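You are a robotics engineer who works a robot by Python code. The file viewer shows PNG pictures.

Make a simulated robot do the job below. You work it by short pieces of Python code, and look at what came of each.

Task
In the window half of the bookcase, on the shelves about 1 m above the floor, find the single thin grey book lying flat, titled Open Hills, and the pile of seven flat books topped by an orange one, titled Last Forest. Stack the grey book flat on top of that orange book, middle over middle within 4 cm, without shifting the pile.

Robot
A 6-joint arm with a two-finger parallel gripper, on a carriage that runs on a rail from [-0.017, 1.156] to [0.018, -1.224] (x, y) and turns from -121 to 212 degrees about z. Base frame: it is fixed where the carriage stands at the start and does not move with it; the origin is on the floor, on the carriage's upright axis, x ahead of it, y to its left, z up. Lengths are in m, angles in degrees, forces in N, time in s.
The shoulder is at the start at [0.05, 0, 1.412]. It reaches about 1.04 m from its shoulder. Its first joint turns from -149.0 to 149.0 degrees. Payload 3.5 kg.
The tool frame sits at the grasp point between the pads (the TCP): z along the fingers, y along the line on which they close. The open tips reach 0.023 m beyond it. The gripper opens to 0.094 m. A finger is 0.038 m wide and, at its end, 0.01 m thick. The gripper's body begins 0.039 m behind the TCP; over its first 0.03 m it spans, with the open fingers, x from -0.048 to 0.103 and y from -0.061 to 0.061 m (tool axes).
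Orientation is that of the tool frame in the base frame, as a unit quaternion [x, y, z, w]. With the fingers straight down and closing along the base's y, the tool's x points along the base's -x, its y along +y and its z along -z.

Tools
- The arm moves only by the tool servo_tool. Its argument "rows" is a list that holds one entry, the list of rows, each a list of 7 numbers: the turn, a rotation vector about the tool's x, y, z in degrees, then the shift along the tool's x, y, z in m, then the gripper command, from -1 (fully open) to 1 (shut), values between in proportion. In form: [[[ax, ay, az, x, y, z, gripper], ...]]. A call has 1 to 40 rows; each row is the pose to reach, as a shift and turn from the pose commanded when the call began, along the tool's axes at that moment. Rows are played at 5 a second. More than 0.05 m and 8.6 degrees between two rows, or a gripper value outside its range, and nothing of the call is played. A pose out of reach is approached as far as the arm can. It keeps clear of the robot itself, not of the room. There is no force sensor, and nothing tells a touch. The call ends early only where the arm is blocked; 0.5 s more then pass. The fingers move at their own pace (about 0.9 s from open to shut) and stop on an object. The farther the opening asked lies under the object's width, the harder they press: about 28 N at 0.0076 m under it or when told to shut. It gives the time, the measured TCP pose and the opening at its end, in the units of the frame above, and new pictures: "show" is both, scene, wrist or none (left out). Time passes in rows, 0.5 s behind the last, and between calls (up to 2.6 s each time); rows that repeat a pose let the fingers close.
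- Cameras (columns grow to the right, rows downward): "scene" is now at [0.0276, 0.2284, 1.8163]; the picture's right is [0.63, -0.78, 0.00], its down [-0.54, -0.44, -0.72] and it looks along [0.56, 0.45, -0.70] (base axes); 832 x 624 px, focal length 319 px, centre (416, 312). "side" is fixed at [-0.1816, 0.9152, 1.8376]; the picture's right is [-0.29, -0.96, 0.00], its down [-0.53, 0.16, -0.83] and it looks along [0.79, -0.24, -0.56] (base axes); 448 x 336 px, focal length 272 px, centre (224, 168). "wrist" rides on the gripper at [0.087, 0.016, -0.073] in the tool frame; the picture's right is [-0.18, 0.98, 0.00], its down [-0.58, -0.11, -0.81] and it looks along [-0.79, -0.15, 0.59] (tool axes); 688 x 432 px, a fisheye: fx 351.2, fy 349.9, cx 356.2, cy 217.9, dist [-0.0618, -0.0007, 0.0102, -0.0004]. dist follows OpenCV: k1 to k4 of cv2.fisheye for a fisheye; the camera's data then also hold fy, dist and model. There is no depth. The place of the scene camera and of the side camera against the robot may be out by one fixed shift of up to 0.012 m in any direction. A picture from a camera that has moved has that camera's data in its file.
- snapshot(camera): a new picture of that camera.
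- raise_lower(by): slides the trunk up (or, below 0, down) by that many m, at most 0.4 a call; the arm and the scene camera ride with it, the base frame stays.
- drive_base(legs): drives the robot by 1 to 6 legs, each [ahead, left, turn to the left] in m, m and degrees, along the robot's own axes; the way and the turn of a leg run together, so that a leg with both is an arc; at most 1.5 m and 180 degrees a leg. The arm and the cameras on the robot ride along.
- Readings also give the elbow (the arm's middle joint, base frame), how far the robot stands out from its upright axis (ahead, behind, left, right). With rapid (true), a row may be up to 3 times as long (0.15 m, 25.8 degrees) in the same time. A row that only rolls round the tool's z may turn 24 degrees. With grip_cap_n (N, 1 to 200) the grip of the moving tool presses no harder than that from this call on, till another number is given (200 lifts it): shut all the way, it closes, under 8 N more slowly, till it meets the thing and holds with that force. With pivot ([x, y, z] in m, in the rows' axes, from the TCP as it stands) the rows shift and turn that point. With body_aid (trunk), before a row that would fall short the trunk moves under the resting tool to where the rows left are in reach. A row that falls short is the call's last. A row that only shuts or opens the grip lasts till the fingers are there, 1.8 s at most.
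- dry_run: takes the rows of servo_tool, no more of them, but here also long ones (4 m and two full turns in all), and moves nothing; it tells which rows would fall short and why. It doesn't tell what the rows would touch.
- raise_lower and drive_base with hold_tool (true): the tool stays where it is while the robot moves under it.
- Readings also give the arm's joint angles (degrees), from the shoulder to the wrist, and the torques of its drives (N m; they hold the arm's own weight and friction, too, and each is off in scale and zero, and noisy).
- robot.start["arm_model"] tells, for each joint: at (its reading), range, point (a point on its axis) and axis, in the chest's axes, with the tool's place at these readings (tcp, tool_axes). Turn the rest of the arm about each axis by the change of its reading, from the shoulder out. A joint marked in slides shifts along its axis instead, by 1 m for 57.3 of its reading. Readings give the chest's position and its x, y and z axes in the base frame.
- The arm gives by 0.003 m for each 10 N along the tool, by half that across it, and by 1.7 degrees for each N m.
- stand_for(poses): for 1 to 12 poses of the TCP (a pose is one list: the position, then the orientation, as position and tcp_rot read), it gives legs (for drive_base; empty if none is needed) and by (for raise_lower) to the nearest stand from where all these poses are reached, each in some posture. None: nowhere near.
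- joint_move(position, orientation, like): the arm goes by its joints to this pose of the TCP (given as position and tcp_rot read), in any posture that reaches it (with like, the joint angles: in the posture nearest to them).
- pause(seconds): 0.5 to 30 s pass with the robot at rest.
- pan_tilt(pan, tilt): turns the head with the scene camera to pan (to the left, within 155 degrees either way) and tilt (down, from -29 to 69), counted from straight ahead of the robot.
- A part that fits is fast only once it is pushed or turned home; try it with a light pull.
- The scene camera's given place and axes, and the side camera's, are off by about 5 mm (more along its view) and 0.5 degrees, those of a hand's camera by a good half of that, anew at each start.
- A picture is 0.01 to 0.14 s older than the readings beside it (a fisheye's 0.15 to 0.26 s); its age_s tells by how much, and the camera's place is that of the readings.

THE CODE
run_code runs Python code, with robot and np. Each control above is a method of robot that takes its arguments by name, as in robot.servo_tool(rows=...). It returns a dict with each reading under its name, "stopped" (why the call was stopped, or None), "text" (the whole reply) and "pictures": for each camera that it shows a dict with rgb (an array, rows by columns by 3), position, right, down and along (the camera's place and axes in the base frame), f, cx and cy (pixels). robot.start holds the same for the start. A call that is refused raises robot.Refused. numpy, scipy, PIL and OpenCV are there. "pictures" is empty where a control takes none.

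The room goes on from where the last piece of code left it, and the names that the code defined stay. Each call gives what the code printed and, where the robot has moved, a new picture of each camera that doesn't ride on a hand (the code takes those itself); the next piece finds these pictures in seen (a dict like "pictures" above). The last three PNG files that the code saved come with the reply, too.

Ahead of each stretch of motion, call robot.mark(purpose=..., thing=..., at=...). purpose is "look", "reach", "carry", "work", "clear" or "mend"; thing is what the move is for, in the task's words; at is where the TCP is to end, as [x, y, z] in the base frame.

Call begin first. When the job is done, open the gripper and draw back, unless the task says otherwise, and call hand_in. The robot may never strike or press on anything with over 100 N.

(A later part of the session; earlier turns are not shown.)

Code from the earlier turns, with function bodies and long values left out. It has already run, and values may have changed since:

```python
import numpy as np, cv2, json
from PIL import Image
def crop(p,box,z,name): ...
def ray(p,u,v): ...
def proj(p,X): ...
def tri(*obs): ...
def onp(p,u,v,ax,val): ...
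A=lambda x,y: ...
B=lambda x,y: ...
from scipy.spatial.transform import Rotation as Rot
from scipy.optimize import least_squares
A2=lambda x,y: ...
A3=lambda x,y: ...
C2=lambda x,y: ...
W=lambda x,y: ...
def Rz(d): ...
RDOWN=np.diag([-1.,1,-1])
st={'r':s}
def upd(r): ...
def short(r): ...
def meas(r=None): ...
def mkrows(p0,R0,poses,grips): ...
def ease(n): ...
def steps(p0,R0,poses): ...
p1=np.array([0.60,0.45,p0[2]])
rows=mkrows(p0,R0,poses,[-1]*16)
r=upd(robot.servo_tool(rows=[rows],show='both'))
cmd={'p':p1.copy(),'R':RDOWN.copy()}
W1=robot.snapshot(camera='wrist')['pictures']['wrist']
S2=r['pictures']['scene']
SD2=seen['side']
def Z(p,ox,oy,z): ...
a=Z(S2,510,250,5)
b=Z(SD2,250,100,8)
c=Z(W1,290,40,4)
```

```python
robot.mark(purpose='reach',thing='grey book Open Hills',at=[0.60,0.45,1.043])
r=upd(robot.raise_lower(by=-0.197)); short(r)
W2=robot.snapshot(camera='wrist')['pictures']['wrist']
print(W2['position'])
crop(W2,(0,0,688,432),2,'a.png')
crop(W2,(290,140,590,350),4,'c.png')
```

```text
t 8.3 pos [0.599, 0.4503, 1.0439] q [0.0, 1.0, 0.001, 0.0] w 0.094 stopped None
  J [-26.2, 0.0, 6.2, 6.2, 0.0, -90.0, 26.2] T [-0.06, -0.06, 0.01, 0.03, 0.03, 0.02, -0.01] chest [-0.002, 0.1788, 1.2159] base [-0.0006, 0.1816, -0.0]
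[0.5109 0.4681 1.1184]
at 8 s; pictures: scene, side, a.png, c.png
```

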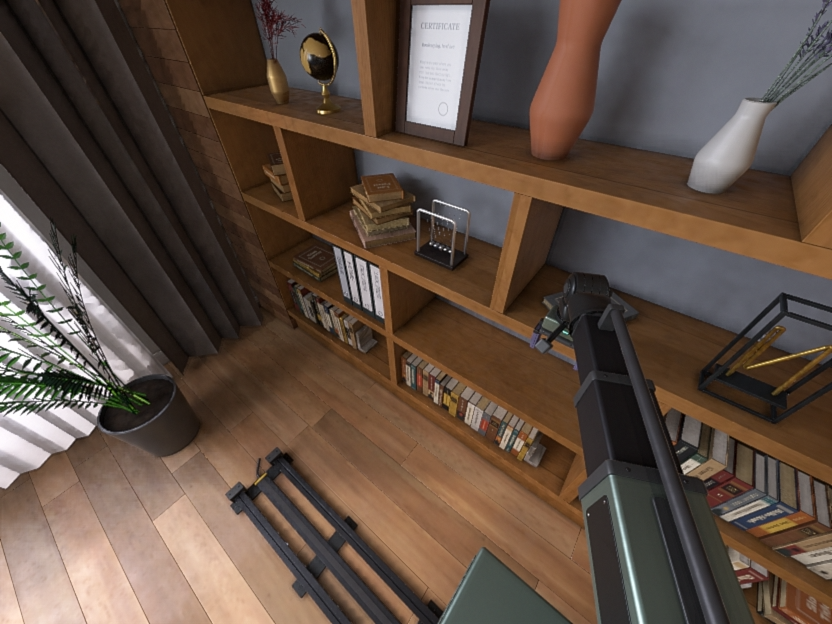

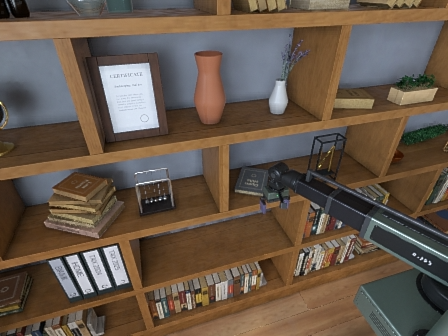

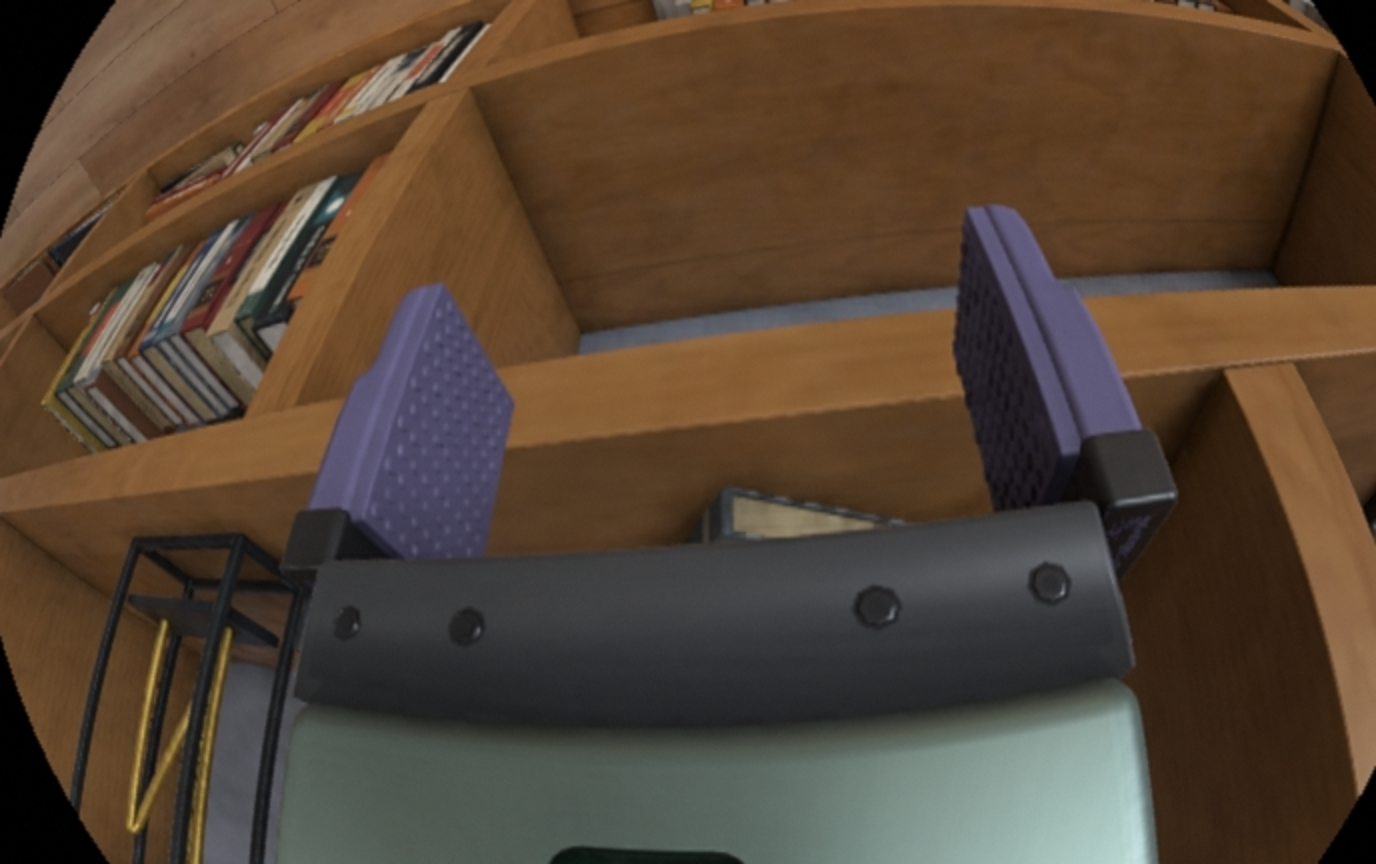

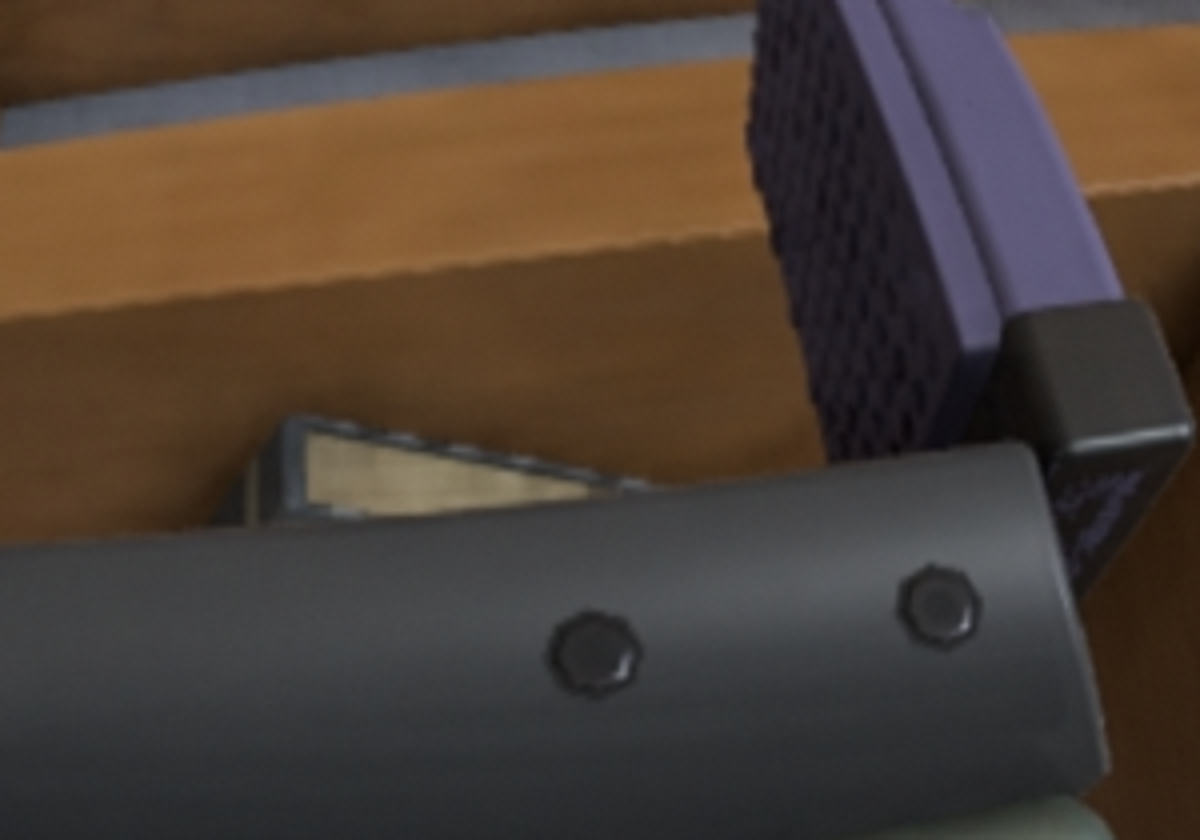

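```python
def fixcam(p,pos):
    q=dict(p); q['position']=np.array(pos); return q
W1f=fixcam(W1,[0.5112,0.4668,1.3152]); W2f=fixcam(W2,[0.5112,0.4668,1.1182])
c=Z(W1f,290,40,4); c2=Z(W2f,290,140,4); f2=Z(W2f,0,0,2)
print('fr top',tri(c(290,266),c2(291,517)))
print('fr bot',tri(c(293,227),c2(293,415)))
print('divR',tri(c(953,67),f2(1225,370)),'divL',tri(c(1076,69),f2(1294,362)))
for z in (0.998,1.002):
    print(z,[onp(*c(*q),2,z) for q in [(735,419),(290,266),(93,688),(345,622)]])
p,R=np.array([0.5995,0.450,1.2405]),RDOWN
for X in [(0.019,0.047,0.023),(-0.019,0.047,0.023),(0.019,-0.047,0.023),(-0.019,-0.047,0.023)]:
    print(X,proj(W1f,p+R@np.array(X)))
crop(W1,(140,120,290,290),6,'a.png')
crop(W1,(450,90,600,260),6,'b.png')
```

```text
fr top (array([0.7305, 0.4309, 1.0006]), [0.001, 0.001])
fr bot (array([0.7328, 0.4313, 0.9777]), [0.0013, 0.0013])
divR (array([0.6954, 0.6296, 0.976 ]), [0.0001, 0.0001]) divL (array([0.6956, 0.6725, 0.975 ]), [0.0006, 0.0006])
0.998 [array([0.8091, 0.5591, 0.998 ]), array([0.7326, 0.4315, 0.998 ]), array([0.9074, 0.3261, 0.998 ]), array([0.8868, 0.4241, 0.998 ])]
1.002 [array([0.8054, 0.5579, 1.002 ]), array([0.7298, 0.432 , 1.002 ]), array([0.9025, 0.3279, 1.002 ]), array([0.882 , 0.4247, 1.002 ])]
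(0.019, 0.047, 0.023) [480.40466821  96.7402536 ]
(-0.019, 0.047, 0.023) [475.21731184 171.17145575]
(0.019, -0.047, 0.023) [224.38425996 135.02689809]
(-0.019, -0.047, 0.023) [260.43979    197.12140008]
at 8 s; pictures: a.png, b.png
```

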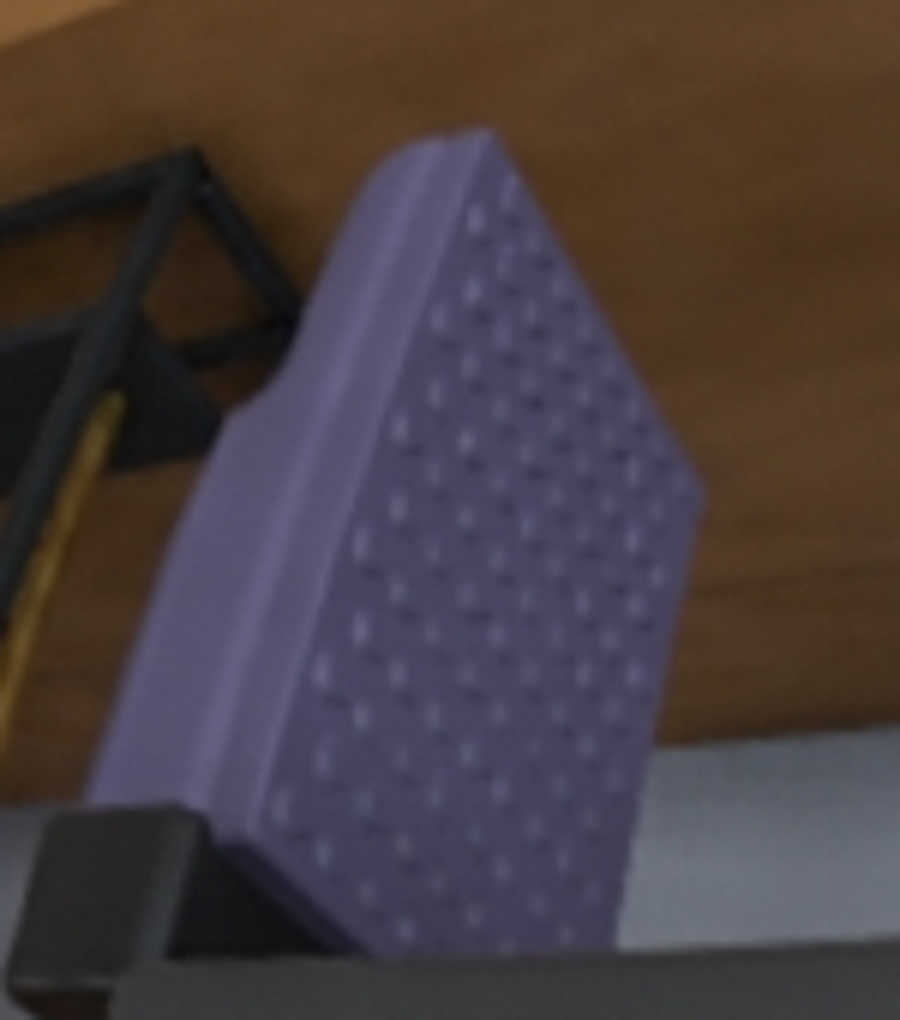

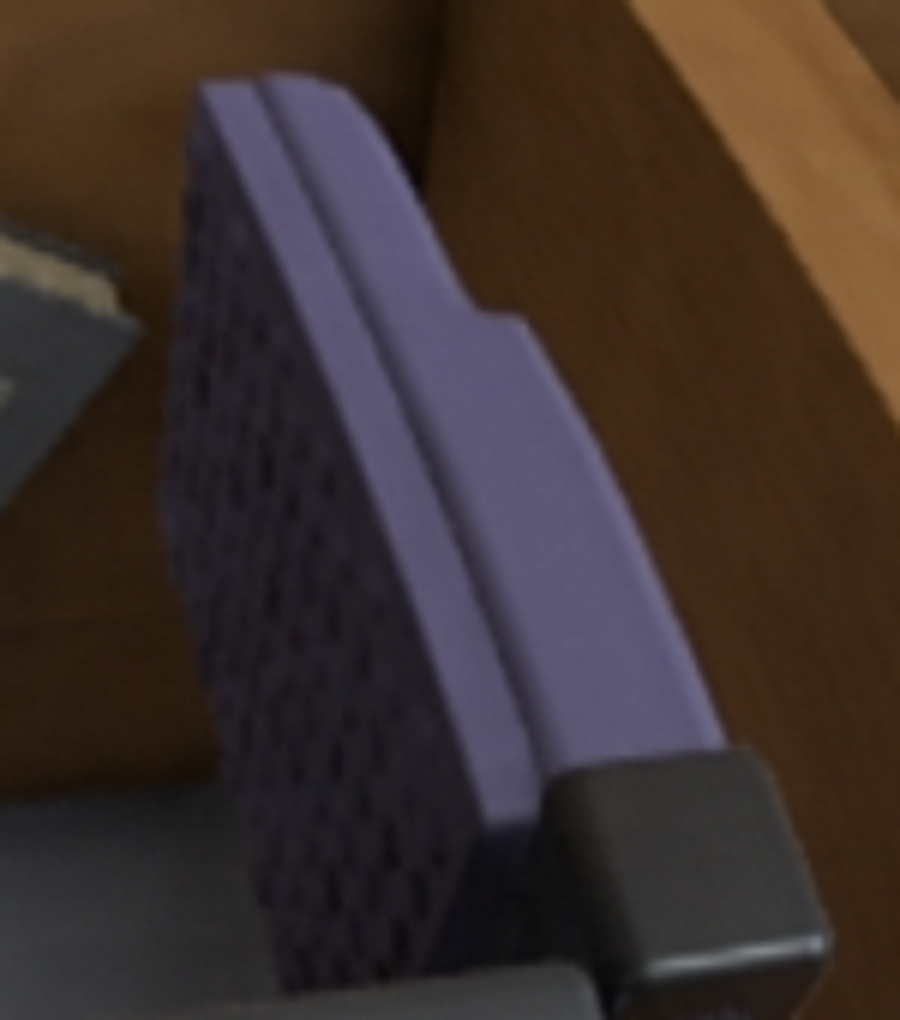

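```python
p,R=np.array([0.5995,0.450,1.2405]),RDOWN
CT={'position':R.T@(W1f['position']-p),'right':R.T@W1['right'],'down':R.T@W1['down'],'along':R.T@W1['along']}
for k in('f','fy','cx','cy','dist','model'): CT[k]=W1[k]
tips=[((0.019,0.047,0.023),(483.0,103.2)),((-0.019,0.047,0.023),(476.4,174.5)),((0.019,-0.047,0.023),(221.5,140.7)),((-0.019,-0.047,0.023),(257.2,201.5))]
def res(x):
    q=dict(CT); q['position']=CT['position']+x
    return np.concatenate([proj(q,X)-np.array(u) for X,u in tips])
o=least_squares(res,np.zeros(3)); print(CT['position'],o.x,o.fun.round(1))
CT['position']=CT['position']+o.x
def wcam(pic,p,R):
    q=dict(CT); q['rgb']=pic['rgb']; q['position']=p+R@CT['position']
    for k in('right','down','along'): q[k]=R@CT[k]
    return q
b=Z(CT,450,90,6)
for n,q in [('tip out',(350,95)),('step in',(475,312)),('step out',(527,320)),('base out',(725,745)),('pad base',(483,825)),('blk',(745,748)),('blk2',(830,935))]:
    print(n,onp(*b(*q),0,0.019))
W1c=wcam(W1,p,R); W2c=wcam(W2,p-[0,0,0.197],R)
c=Z(W1c,290,40,4); c2=Z(W2c,290,140,4); f2=Z(W2c,0,0,2)
print('fr top',tri(c(290,266),c2(291,517)),'bot',tri(c(293,227),c2(293,415)),'divR',tri(c(953,67),f2(1225,370)))
G=[onp(*c(*q),2,0.998) for q in [(735,419),(290,266),(93,688)]]
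print(G,np.linalg.norm(G[0]-G[1]),np.linalg.norm(G[2]-G[1]),(G[0]+G[2])/2)
print(np.degrees(np.arctan2(*(G[2]-G[1])[[1,0]])),np.degrees(np.arctan2(*(G[0]-G[1])[[1,0]]))-90)
print('edge',[onp(*f2(*q),2,0.974) for q in [(510,447),(730,420),(955,396),(1225,370),(100,498)]])
```

```text
[ 0.0883  0.0168 -0.0747] [-0.00027186  0.00024761  0.0032099 ] [-0.7 -1.8 -0.   1.9 -0.2 -0.5  1.3  0.9]
tip out [0.019  0.0554 0.02  ]
step in [0.019  0.0562 0.0014]
step out [0.019  0.0589 0.0006]
base out [ 0.019   0.0593 -0.0259]
pad base [ 0.019   0.0465 -0.0283]
blk [ 0.019   0.0603 -0.0262]
blk2 [ 0.019   0.0611 -0.0358]
fr top (array([0.7314, 0.4311, 0.9966]), [0.0009, 0.0009]) bot (array([0.7337, 0.4316, 0.9735]), [0.0012, 0.0012]) divR (array([0.6959, 0.6303, 0.972 ]), [0.0001, 0.0001])
[array([0.8064, 0.5584, 0.998 ]), array([0.7306, 0.4321, 0.998 ]), array([0.9037, 0.3278, 0.998 ])] 0.14730013577726261 0.2020942849266153 [0.85505 0.4431  0.998  ]
-31.070724088489786 -30.9704273644468
edge [array([0.6928, 0.3589, 0.974 ]), array([0.6918, 0.4387, 0.974 ]), array([0.6921, 0.5139, 0.974 ]), array([0.6933, 0.6282, 0.974 ]), array([0.6937, 0.046 , 0.974 ])]
at 8 s; pictures: none, as the robot has not moved
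```

```python
def go(poses,grips,show='both',**k):
    p0,R0=cmd['p'],cmd['R']
    if np.isscalar(grips): grips=[grips]*len(poses)
    rows=mkrows(p0,R0,poses,grips); print('steps',steps(p0,R0,poses))
    d=robot.dry_run(rows=[rows])['text']; print(d)
    if 'every row' not in d: return None
    r=upd(robot.servo_tool(rows=[rows],show=show,**k)); short(r)
    cmd['p'],cmd['R']=poses[-1][0].copy(),poses[-1][1].copy()
    return r
def lift(by):
    r=upd(robot.raise_lower(by=by)); short(r); cmd['p']=cmd['p']+[0,0,by]; return r
cmd['p']=np.array([0.5995,0.450,1.0437])
p0=cmd['p']; p1=np.array([0.8565,0.443,p0[2]])
robot.mark(purpose='reach',thing='grey book Open Hills',at=[0.8565,0.443,1.015])
r=go([(p0+(p1-p0)*e,Rz(-31*e)@RDOWN) for e in ease(12)],-1)
W3=robot.snapshot(camera='wrist')['pictures']['wrist']
crop(W3,(0,0,688,432),2,'a.png')
```

```text
steps (np.float64(0.031839350113376234), np.float64(3.8391203703703725))
every row is in reach
t 11.0 pos [0.8579, 0.443, 1.0438] q [0.266, 0.964, -0.001, -0.001] w 0.094 stopped None
  J [-18.1, 0.0, 13.0, 13.0, -0.1, -90.2, 48.9] T [0.44, -0.04, -0.15, -0.09, -0.01, 0.07, -0.05] chest [-0.0019, 0.1789, 1.2155] base [-0.0006, 0.1816, -0.0]
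at 11 s; pictures: scene, side, a.png
```

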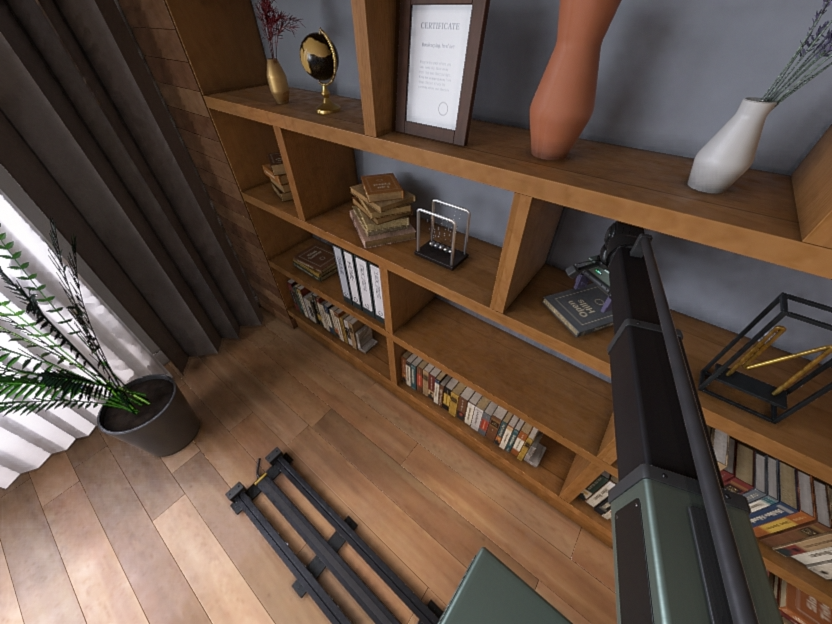

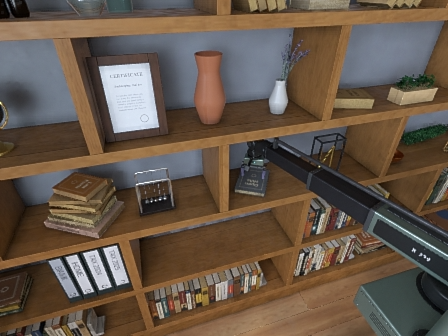

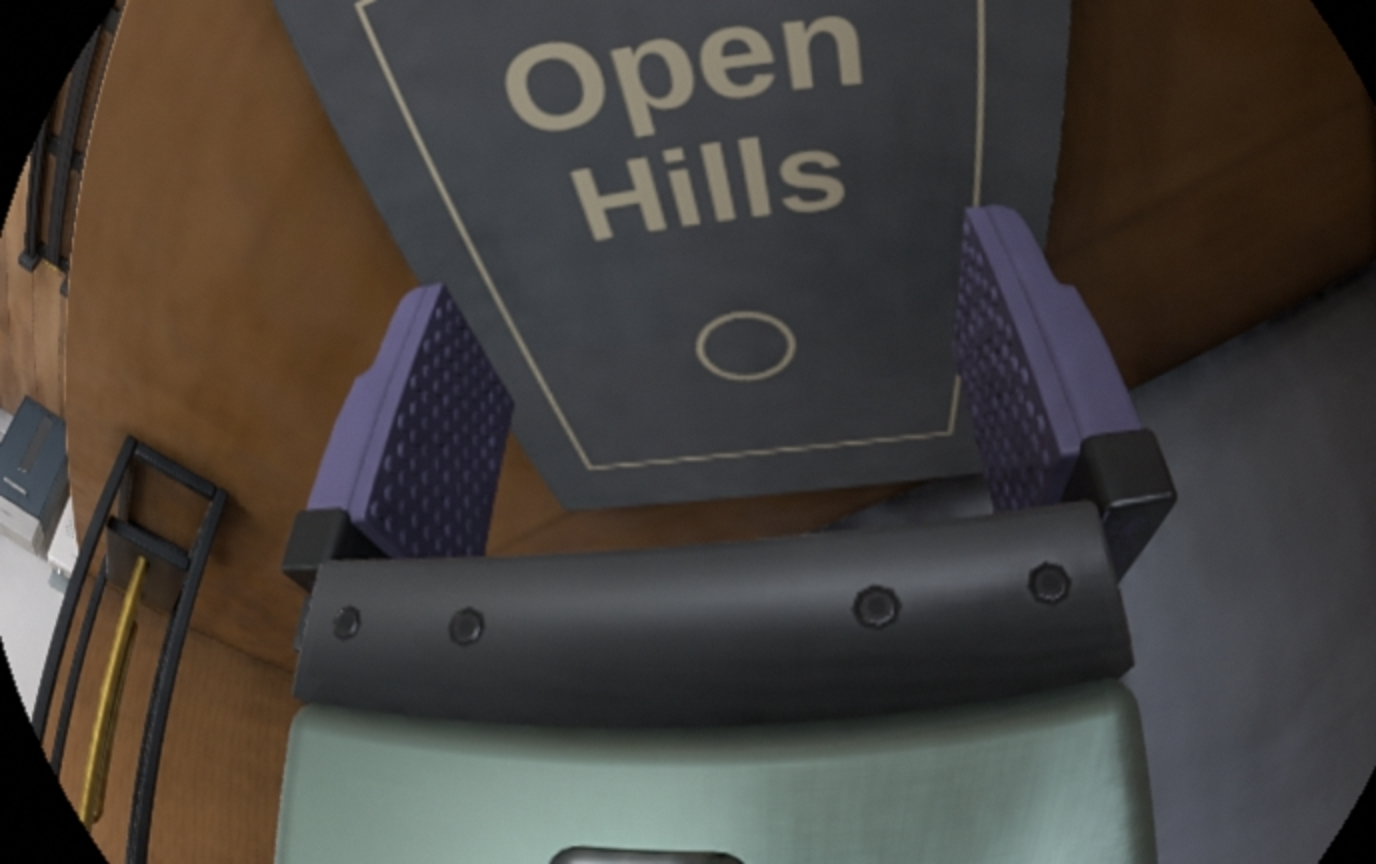

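```python
W3c=wcam(W3,np.array([0.857,0.443,1.0437]),meas()[1])
f3=Z(W3c,0,0,2)
pairs=[((313,352),(357,5)),((156,665),(589,468)),((435,726),(952,432)),((347,622),(745,345)),((93,688),(567,511))]
for u,v in pairs: print(tri(c(*u),f3(*v)), onp(*f3(*v),2,0.9965))
print(onp(*c(647,457),2,0.9965))
```

```text
(array([0.7672, 0.4325, 0.9916]), [0.0001, 0.0001]) [0.7681 0.4351 0.9965]
(array([0.9005, 0.3526, 0.9935]), [0.0001, 0.0001]) [0.8979 0.3562 0.9965]
(array([0.9566, 0.45  , 0.9949]), [0.0007, 0.0007]) [0.9555 0.4504 0.9965]
(array([0.8903, 0.4246, 0.9927]), [0.0004, 0.0004]) [0.8876 0.4266 0.9965]
(array([0.9131, 0.3246, 0.992 ]), [0.0012, 0.0012]) [0.9102 0.3296 0.9965]
[0.8208 0.5303 0.9965]
at 11 s; pictures: none, as the robot has not moved
```

```python
robot.mark(purpose='reach',thing='grey book Open Hills',at=[0.8565,0.443,1.013])
r=lift(-0.031)
W4=robot.snapshot(camera='wrist')['pictures']['wrist']
print(W4['position'],W3['position'])
crop(W4,(0,0,688,432),2,'a.png')
```

```text
t 12.2 pos [0.8568, 0.4433, 1.0166] q [0.266, 0.964, -0.001, -0.001] w 0.0939 stopped the arm was blocked; the commanded pose is now the measured one
  J [-18.1, 0.0, 13.0, 13.0, 0.0, -90.0, 48.9] T [-1.34, 0.0, -0.49, -0.99, 0.2, -0.22, -0.01] chest [-0.0031, 0.178, 1.1878] base [-0.0006, 0.1816, -0.0]
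[0.7905 0.503  1.0903] [0.7902 0.5029 1.1177]
at 12 s; pictures: scene, side, a.png
```

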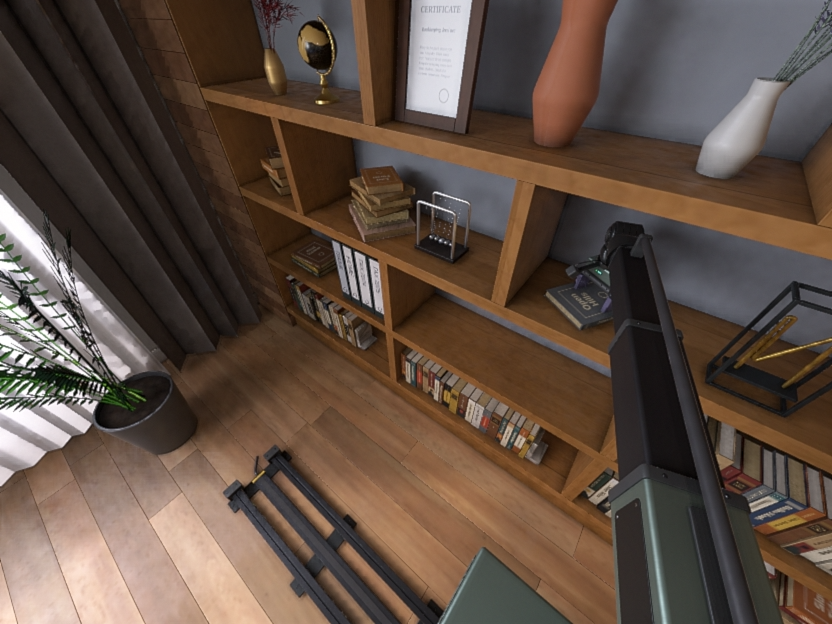

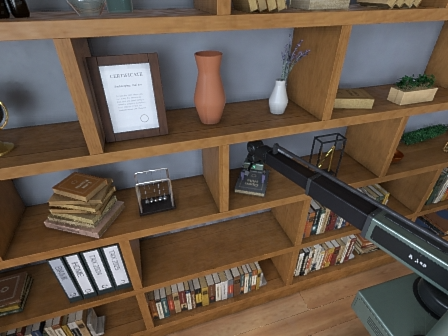

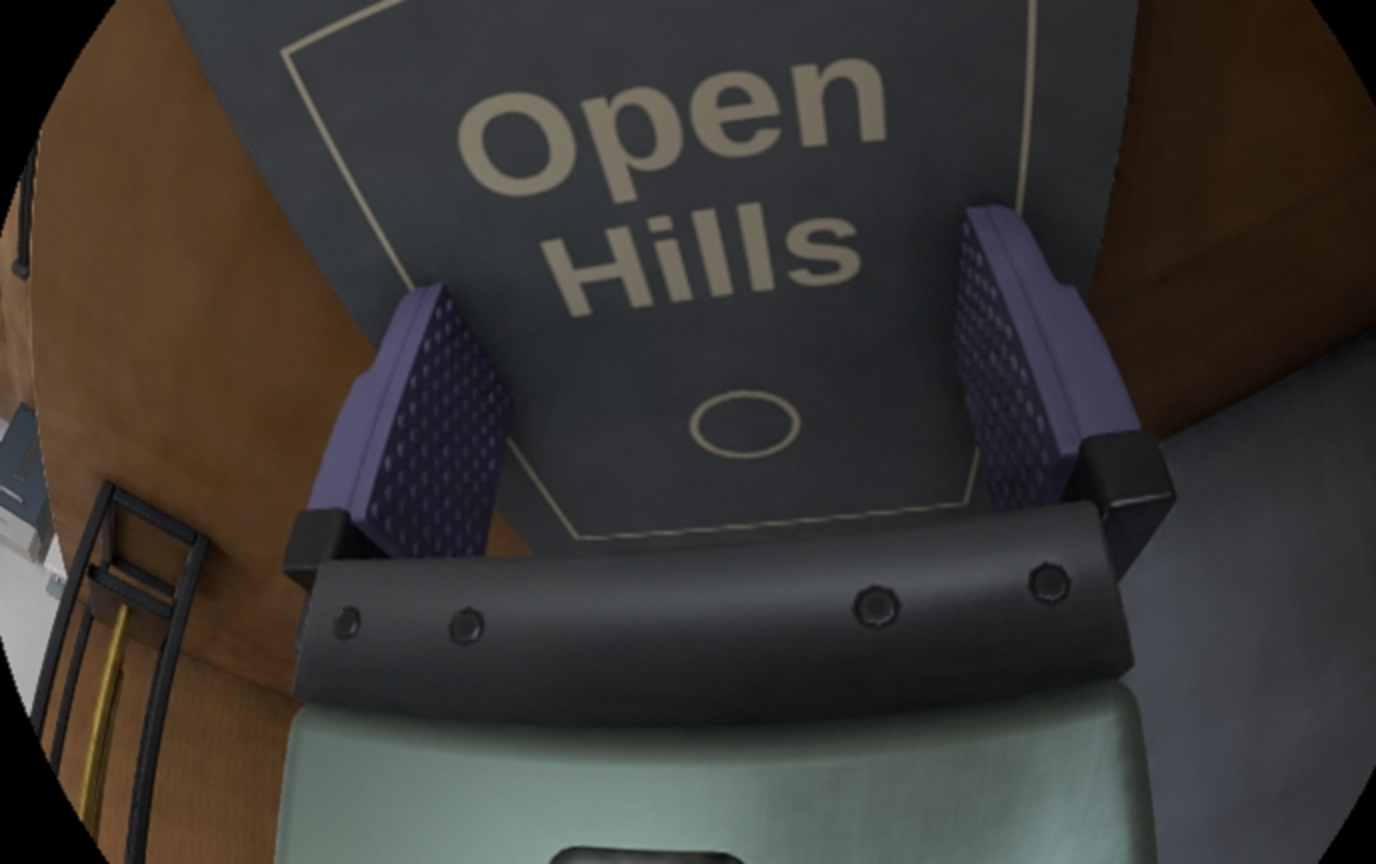

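```python
def track(Pa,Pb,zplane,box,n=0.0005):
    # warp both on the plane z and register them
    def warp(P,z):
        xs=np.arange(box[0],box[1],n); ys=np.arange(box[2],box[3],n)
        X,Y=np.meshgrid(xs,ys,indexing='ij'); D=np.stack([X,Y,np.full_like(X,z)],-1)-P['position']
        cx,cy,cz=D@P['right'],D@P['down'],D@P['along']
        if P.get('model')=='fisheye':
            rr=np.hypot(cx,cy); th=np.arctan2(rr,cz); k=P['dist']; td=th*(1+k[0]*th**2+k[1]*th**4+k[2]*th**6+k[3]*th**8)
            u=P['cx']+P['f']*td*cx/rr; v=P['cy']+P['fy']*td*cy/rr
        else: u=P['cx']+P['f']*cx/cz; v=P['cy']+P['f']*cy/cz
        return cv2.remap(P['rgb'],u.astype('f4'),v.astype('f4'),cv2.INTER_CUBIC)[::-1,::-1]
    return warp(Pa,zplane),warp(Pb,zplane)
W4c=wcam(W4,np.array([0.857,0.443,1.0164]),meas()[1]); f4=Z(W4c,0,0,2)
pr=[((357,5),(284,52)),((589,468),(577,538)),((952,432),(966,503)),((745,345),(745,424)),((862,84),(887,140)),((597,241),(573,318))]
for u,v in pr: print(tri(f3(*u),f4(*v)))
for z in (0.992,0.9935,0.995):
    Xs=[onp(*f3(*u),2,z) for u,v in pr]
    def res(x):
        q=dict(W4c); q['position']=W4c['position']+x
        return np.concatenate([proj(q,X)-np.array(f4(*v)[1:]) for X,(u,v) in zip(Xs,pr)])
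    o=least_squares(res,np.zeros(3)); print(z,o.x.round(4),np.abs(o.fun).max().round(1),'tips z',1.0164-0.023+o.x[2])
r=robot.snapshot(camera='side'); print(r['text'])
```

```text
(array([0.7665, 0.4331, 0.9921]), [0.001, 0.001])
(array([0.9082, 0.3411, 0.9846]), [0.0006, 0.0006])
(array([0.9746, 0.4441, 0.9827]), [0.0003, 0.0003])
(array([0.8992, 0.4171, 0.9821]), [0.0003, 0.0003])
(array([0.8596, 0.4852, 0.9706]), [0.0001, 0.0001])
(array([0.8461, 0.4153, 0.9841]), [0.0009, 0.0009])
0.992 [ 0.0019 -0.0004  0.0007] 0.7 tips z 0.9940638962500408
0.9935 [ 0.002  -0.0005  0.001 ] 0.7 tips z 0.9943530783879854
0.995 [ 0.0019 -0.0005  0.0013] 0.7 tips z 0.9946760148054442
taken
at 12 s; pictures: none, as the robot has not moved
```

```python
S4=seen['scene']
ia,ib=track(W3c,W4c,0.9935,(0.76,0.97,0.33,0.55))
Image.fromarray(np.hstack([ia,ib])).resize((1760,840)).save('a.png')
sift=cv2.SIFT_create(contrastThreshold=0.01)
ka,da=sift.detectAndCompute(cv2.cvtColor(ia,cv2.COLOR_RGB2GRAY),None); kb,db=sift.detectAndCompute(cv2.cvtColor(ib,cv2.COLOR_RGB2GRAY),None)
m=[x for x,y in cv2.BFMatcher().knnMatch(da,db,k=2) if x.distance<0.7*y.distance]
pa=np.array([ka[x.queryIdx].pt for x in m]); pb=np.array([kb[x.trainIdx].pt for x in m])
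ok=np.linalg.norm(pa-pb,axis=1)<10; pa,pb=pa[ok],pb[ok]; print(len(pa))
tow=lambda q:np.array([0.97-0.0005*(q[1]+1),0.55-0.0005*(q[0]+1),0.9935])
Xs=[tow(q) for q in pa]; us=[proj(W4c,tow(q)) for q in pb]
def moved(P,x):
    q=dict(P); Rr=Rot.from_rotvec(x[3:]).as_matrix(); q['position']=P['position']+x[:3]
    for k in('right','down','along'): q[k]=Rr@P[k]
    return q
o=least_squares(lambda x:np.concatenate([proj(moved(W4c,x),X)-u for X,u in zip(Xs,us)]),np.zeros(6),loss='soft_l1',f_scale=0.3)
print(o.x[:3].round(4),np.degrees(o.x[3:]).round(2),np.median(np.abs(o.fun)))
```

```text
65
[ 0.0022 -0.0001  0.0007] [-0.19  0.08 -0.06] 0.15937043978971133
at 12 s; pictures: a.png
```

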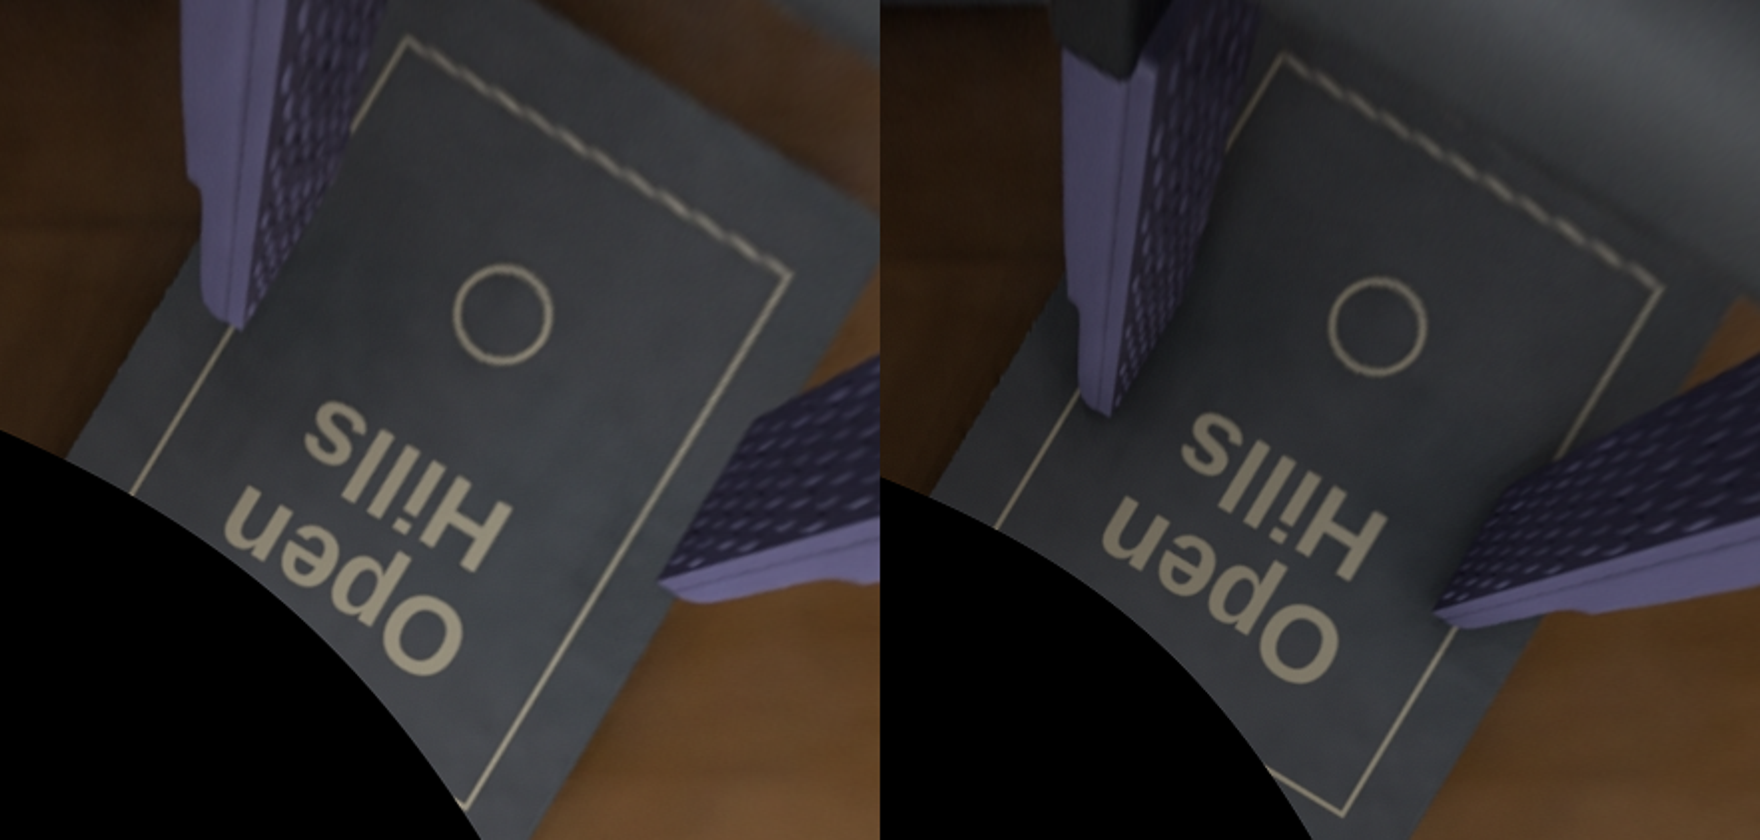

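```python
robot.mark(purpose='work',thing='grey book Open Hills',at=[0.8565,0.443,1.0136])
r=lift(-0.003)
W5=robot.snapshot(camera='wrist')['pictures']['wrist']
def reg(Pa,Pb,z,box):
    ia,ib=track(Pa,Pb,z,box)
    ka,da=sift.detectAndCompute(cv2.cvtColor(ia,cv2.COLOR_RGB2GRAY),None); kb,db=sift.detectAndCompute(cv2.cvtColor(ib,cv2.COLOR_RGB2GRAY),None)
    m=[x for x,y in cv2.BFMatcher().knnMatch(da,db,k=2) if x.distance<0.7*y.distance]
    pa=np.array([ka[x.queryIdx].pt for x in m]); pb=np.array([kb[x.trainIdx].pt for x in m])
    ok=np.linalg.norm(pa-pb,axis=1)<10; pa,pb=pa[ok],pb[ok]
    tow=lambda q:np.array([box[1]-0.0005*(q[1]+1),box[3]-0.0005*(q[0]+1),z])
    Xs=[tow(q) for q in pa]; us=[proj(Pb,tow(q)) for q in pb]
    o=least_squares(lambda x:np.concatenate([proj(moved(Pb,x),X)-u for X,u in zip(Xs,us)]),np.zeros(6),loss='soft_l1',f_scale=0.3)
    return len(pa),o.x[:3].round(4),np.degrees(o.x[3:]).round(2)
W5c=dict(W4c); W5c['rgb']=W5['rgb']
print(reg(W3c,W5c,0.9935,(0.76,0.97,0.33,0.55)))
S5=robot.snapshot(camera='scene')['pictures']['scene']
g=lambda P,b:cv2.cvtColor(P['rgb'],cv2.COLOR_RGB2GRAY)[b[1]:b[3],b[0]:b[2]].astype('f4')
for b in [(330,150,490,280),(680,60,800,200),(590,470,720,600),(612,300,676,364)]:
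    h=cv2.createHanningWindow((b[2]-b[0],b[3]-b[1]),cv2.CV_32F); print(b,cv2.phaseCorrelate(g(S4,b),g(S5,b),h))
```

```text
t 12.7 pos [0.8568, 0.4434, 1.0165] q [0.266, 0.964, -0.001, -0.001] w 0.0939 stopped None
  J [-18.0, 0.0, 13.0, 13.0, 0.0, -90.1, 48.9] T [-0.41, -0.02, -8.21, -7.97, 0.12, -1.41, -0.03] chest [-0.0044, 0.1782, 1.187] base [-0.0006, 0.1817, -0.0]
(64, array([ 0.0017, -0.0005,  0.0009]), array([ 0.04, -0.14, -0.01]))
(330, 150, 490, 280) ((0.40016037383477965, 0.2795395526290321), 0.9859942489200169)
(680, 60, 800, 200) ((-0.253018996412834, -0.3891183258993465), 0.9751552449332344)
(590, 470, 720, 600) ((0.5683850352116195, 0.48530343974712764), 0.9911714853671353)
(612, 300, 676, 364) ((-0.05888757894373242, -0.46705862342083293), 0.8877313444390893)
at 13 s; pictures: scene, side
```

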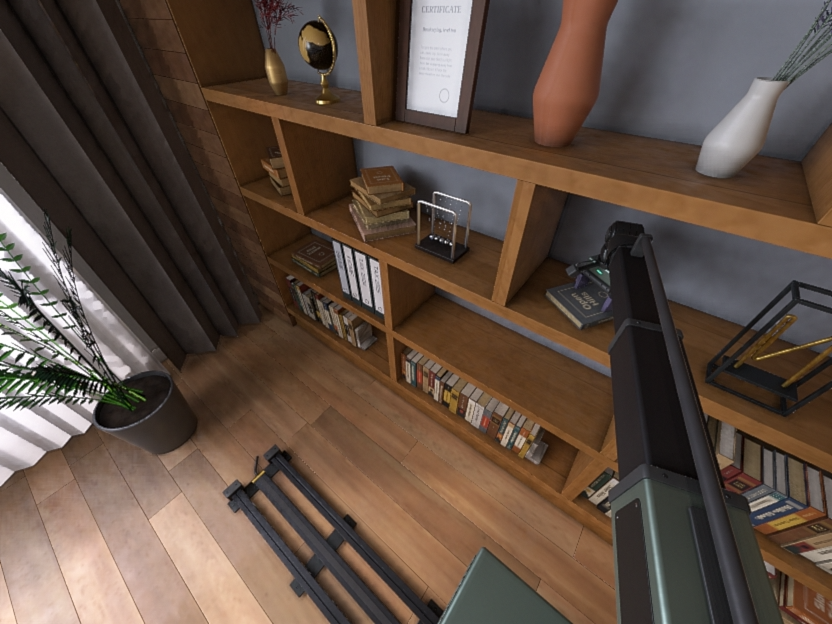

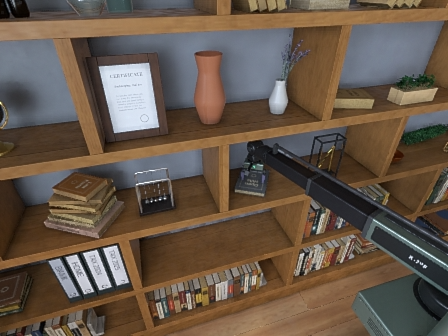

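```python
cmd['p']=np.array([0.857,0.443,1.0136]); cmd['R']=Rz(-30.85)@RDOWN
pa0=cmd['p'].copy(); pa1=np.array([0.7355,0.455,1.0136])
dr=lambda e:(pa0+(pa1-pa0)*e,Rz(-30.85+31.7*e)@RDOWN)
robot.mark(purpose='work',thing='grey book Open Hills',at=[0.7355,0.455,1.016])
r=go([dr(0.5*e) for e in ease(9)],-1)
W6=robot.snapshot(camera='wrist')['pictures']['wrist']
W6c=dict(W4c); W6c['rgb']=W6['rgb']
crop(W6,(0,0,688,432),2,'a.png')
```

```text
steps (np.float64(0.01013239347802502), np.float64(2.6307956104252406))
every row is in reach
t 13.5 pos [0.8563, 0.4435, 1.0165] q [0.267, 0.964, -0.001, -0.001] w 0.0936 stopped stopped in row 3: the arm was blocked; the commanded pose is now the measured one
  J [-18.1, 0.0, 13.0, 13.0, 0.0, -90.1, 49.0] T [0.35, -0.02, 1.46, 1.36, -0.09, 0.37, -0.05] chest [-0.0043, 0.1783, 1.1871] base [-0.0006, 0.1816, -0.0]
at 13 s; pictures: scene, side, a.png
```

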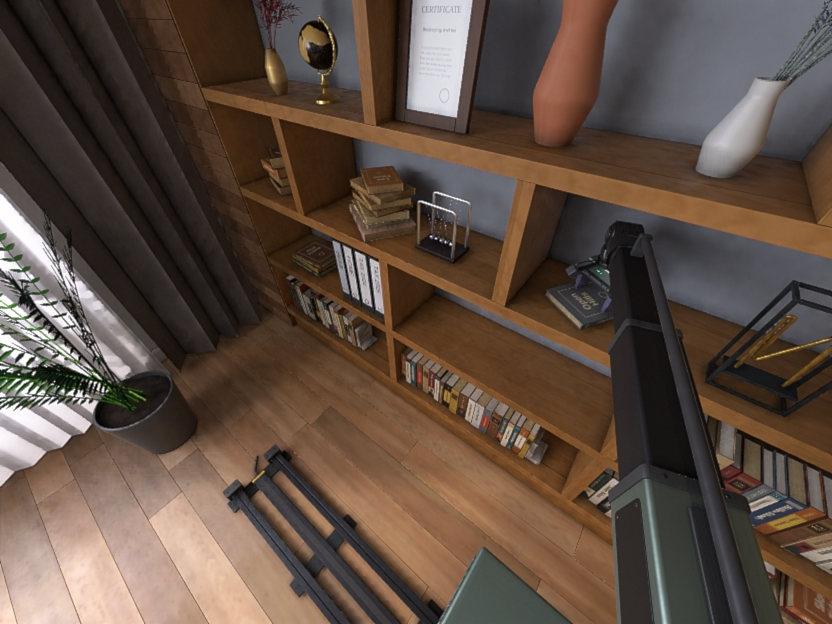

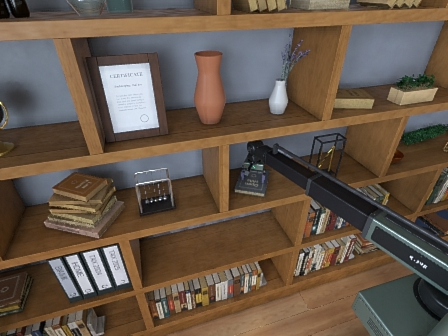

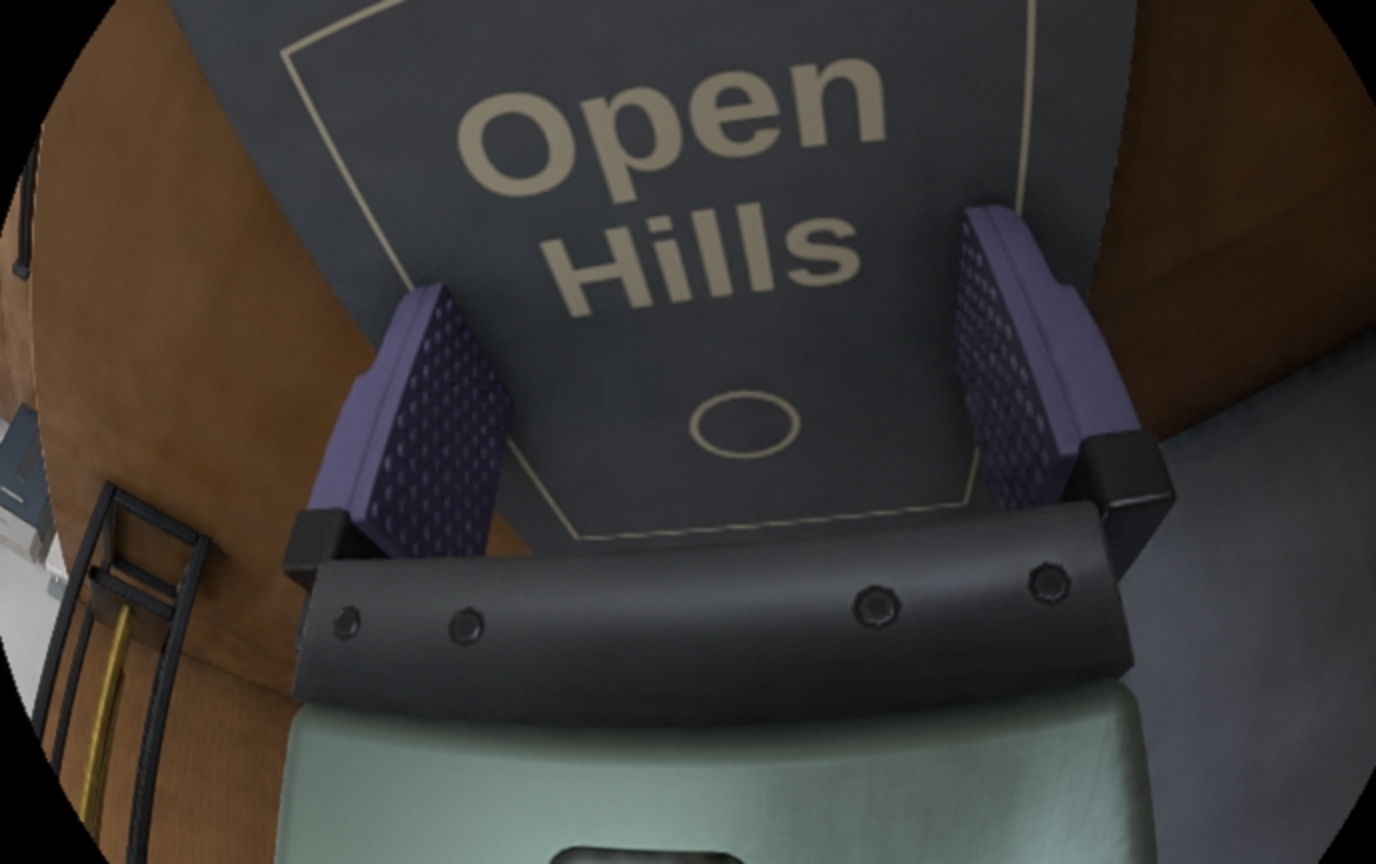

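```python
print(st['r']['text'])
S6=seen['scene']
def flow(Pa,Pb,mask):
    ga,gb=[cv2.cvtColor(P['rgb'],cv2.COLOR_RGB2GRAY) for P in (Pa,Pb)]
    pts=cv2.goodFeaturesToTrack(ga,600,0.02,7,mask=mask)
    q,s_,e=cv2.calcOpticalFlowPyrLK(ga,gb,pts,None,winSize=(17,17),maxLevel=2)
    return pts[s_[:,0]==1,0],q[s_[:,0]==1,0]
mask=np.full((624,832),255,'u1'); mask[210:,540:760]=0; mask[540:,420:]=0
for n,(Pa,Pb) in {'4-5':(S4,S5),'5-6':(S5,S6)}.items():
    u,v=flow(Pa,Pb,mask)
    da=np.array([ray(S4,*x)[1] for x in u]); db=np.array([ray(S4,*x)[1] for x in v])
    dep=np.array([min((0.8-0.03)/d[0] if d[0]>0 else 9,-1.59/d[2] if d[2]<0 else 9) for d in da])
    Xs=S4['position']+da*dep[:,None]
    o=least_squares(lambda x:np.concatenate([proj(moved(S4,x),X)-y for X,y in zip(Xs,v)]),np.zeros(6),loss='soft_l1',f_scale=0.1)
    print(n,len(u),(o.x[:3]*1000).round(2),np.degrees(o.x[3:]).round(3),np.median(np.abs(o.fun)))
for P in (S2,S4,S5,S6): print(P['position'],P['along'],P['right'])
```

```text
time: 13.5
position: [0.8563, 0.4435, 1.0165]
tcp_rot: [0.267, 0.964, -0.001, -0.001]
width: 0.0936
joint angles: [-18.1, 0.0, 13.0, 13.0, 0.0, -90.1, 49.0]
joint torques: [0.35, -0.02, 1.46, 1.36, -0.09, 0.37, -0.05]
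elbow: [0.7659, 0.411, 1.1879]
joints allow a turn about the tool's z of: [120.0, -220.0]
trunk travel left (down, up): [-0.711, 0.259]
robot x, y, heading: [-0.0006, 0.1816, -0.0]
stands out: [0.909, 0.287, 1.188, 1.615]
chest position: [-0.0043, 0.1783, 1.1871]
chest axes: [[1.0, 0.0002, 0.0024], [-0.0002, 1.0, 0.0007], [-0.0024, -0.0007, 1.0]]
head pan, tilt: [38.8, 44.0]
stopped in row 3: the arm was blocked; the commanded pose is now the measured one
4-5 482 [-2.75 -1.14 -1.72] [ 0.015 -0.113  0.057] 0.10343884365323675
5-6 453 [0.1  0.09 0.02] [-0.003  0.002  0.008] 0.034733076531864526
[0.0249 0.4075 1.8163] [ 0.5603  0.4503 -0.6952] [ 0.6264 -0.7795  0.    ]
[0.0243 0.4071 1.5922] [ 0.5607  0.4504 -0.6948] [ 6.263e-01 -7.795e-01  1.000e-04]
[0.0213 0.4064 1.5905] [ 0.5619  0.4509 -0.6935] [ 0.6266 -0.7794  0.0009]
[0.0214 0.4065 1.5906] [ 0.5618  0.4509 -0.6936] [ 0.6266 -0.7793  0.001 ]
at 13 s; pictures: none, as the robot has not moved
```

```python
def load(r):
    print('  pitch',r['chest axes'][2],'trunk',r['trunk travel left (down, up)'])
robot.mark(purpose='mend',thing='grey book Open Hills',at=[0.8565,0.443,1.0165])
r=lift(0.002); load(r)
S7=robot.snapshot(camera='scene')['pictures']['scene']; print(S7['position'],S7['along'],S7['right'])
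W7=robot.snapshot(camera='wrist')['pictures']['wrist']
W7c=dict(W4c); W7c['rgb']=W7['rgb']
print(reg(W3c,W7c,0.9935,(0.76,0.97,0.33,0.55)))
```

```text
t 14.0 pos [0.8564, 0.4436, 1.0165] q [0.267, 0.964, -0.001, -0.001] w 0.0936 stopped None
  J [-18.1, 0.0, 13.0, 13.0, 0.0, -90.1, 49.0] T [-0.02, -0.05, 5.76, 5.58, -0.12, 1.14, -0.03] chest [-0.004, 0.1789, 1.1882] base [-0.0006, 0.1816, -0.0]
  pitch [-0.0013, -0.0004, 1.0] trunk [-0.713, 0.257]
[0.023  0.4068 1.5915] [ 0.5613  0.4506 -0.6942] [ 6.264e-01 -7.795e-01  5.000e-04]
(65, array([ 0.0019, -0.0004,  0.0006]), array([-0.02, -0.11, -0.06]))
at 14 s; pictures: scene, side
```

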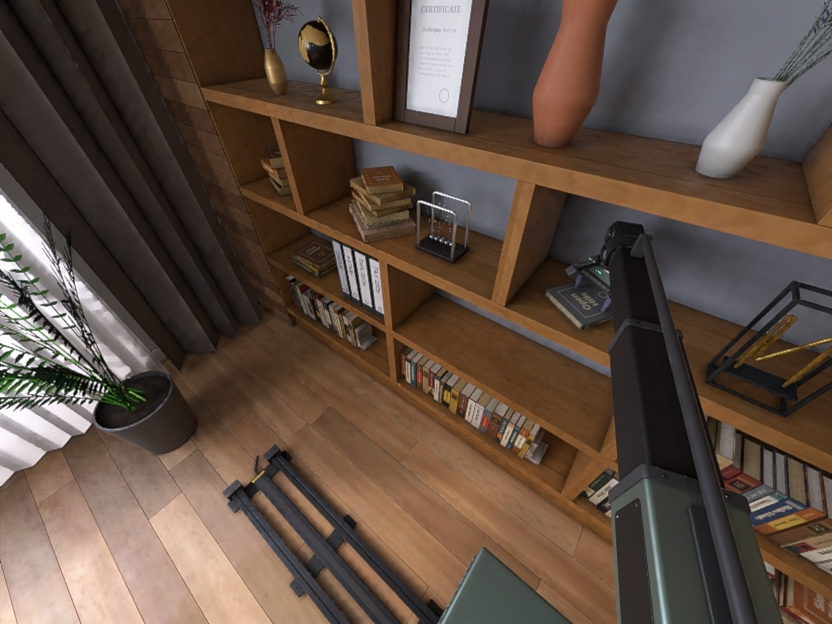

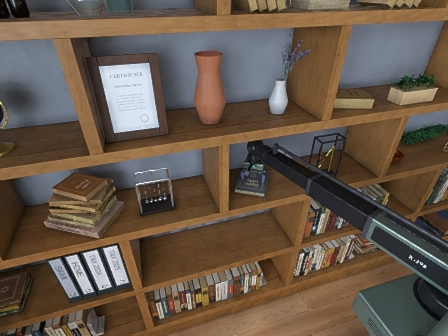

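```python
r=lift(0.0015); load(r)
pit=np.hypot(*r['chest axes'][2][:2])
if 0.00025<pit<0.0009:
    cmd['p']=np.array([0.857,0.4435,1.0165]); cmd['R']=Rz(-30.95)@RDOWN
    pa0=cmd['p'].copy(); pa1=np.array([0.7355,0.455,1.0165])
    dr=lambda e:(pa0+(pa1-pa0)*e,Rz(-30.95+31.8*e)@RDOWN)
    robot.mark(purpose='work',thing='grey book Open Hills',at=[0.7355,0.455,1.016])
    r=go([dr(0.5*e) for e in ease(10)],-1); load(r)
W8=robot.snapshot(camera='wrist')['pictures']['wrist']
crop(W8,(0,0,688,432),2,'a.png')
```

```text
t 14.6 pos [0.8592, 0.4446, 1.0177] q [0.266, 0.964, -0.001, 0.0] w 0.0939 stopped None
  J [-18.1, 0.0, 13.0, 13.0, 0.0, -90.0, 48.9] T [-0.07, -0.01, 0.07, 0.02, 0.02, 0.07, -0.04] chest [-0.0037, 0.1788, 1.1899] base [-0.0006, 0.1817, -0.0]
  pitch [-0.0001, 0.0, 1.0] trunk [-0.715, 0.255]
at 15 s; pictures: scene, side, a.png
```

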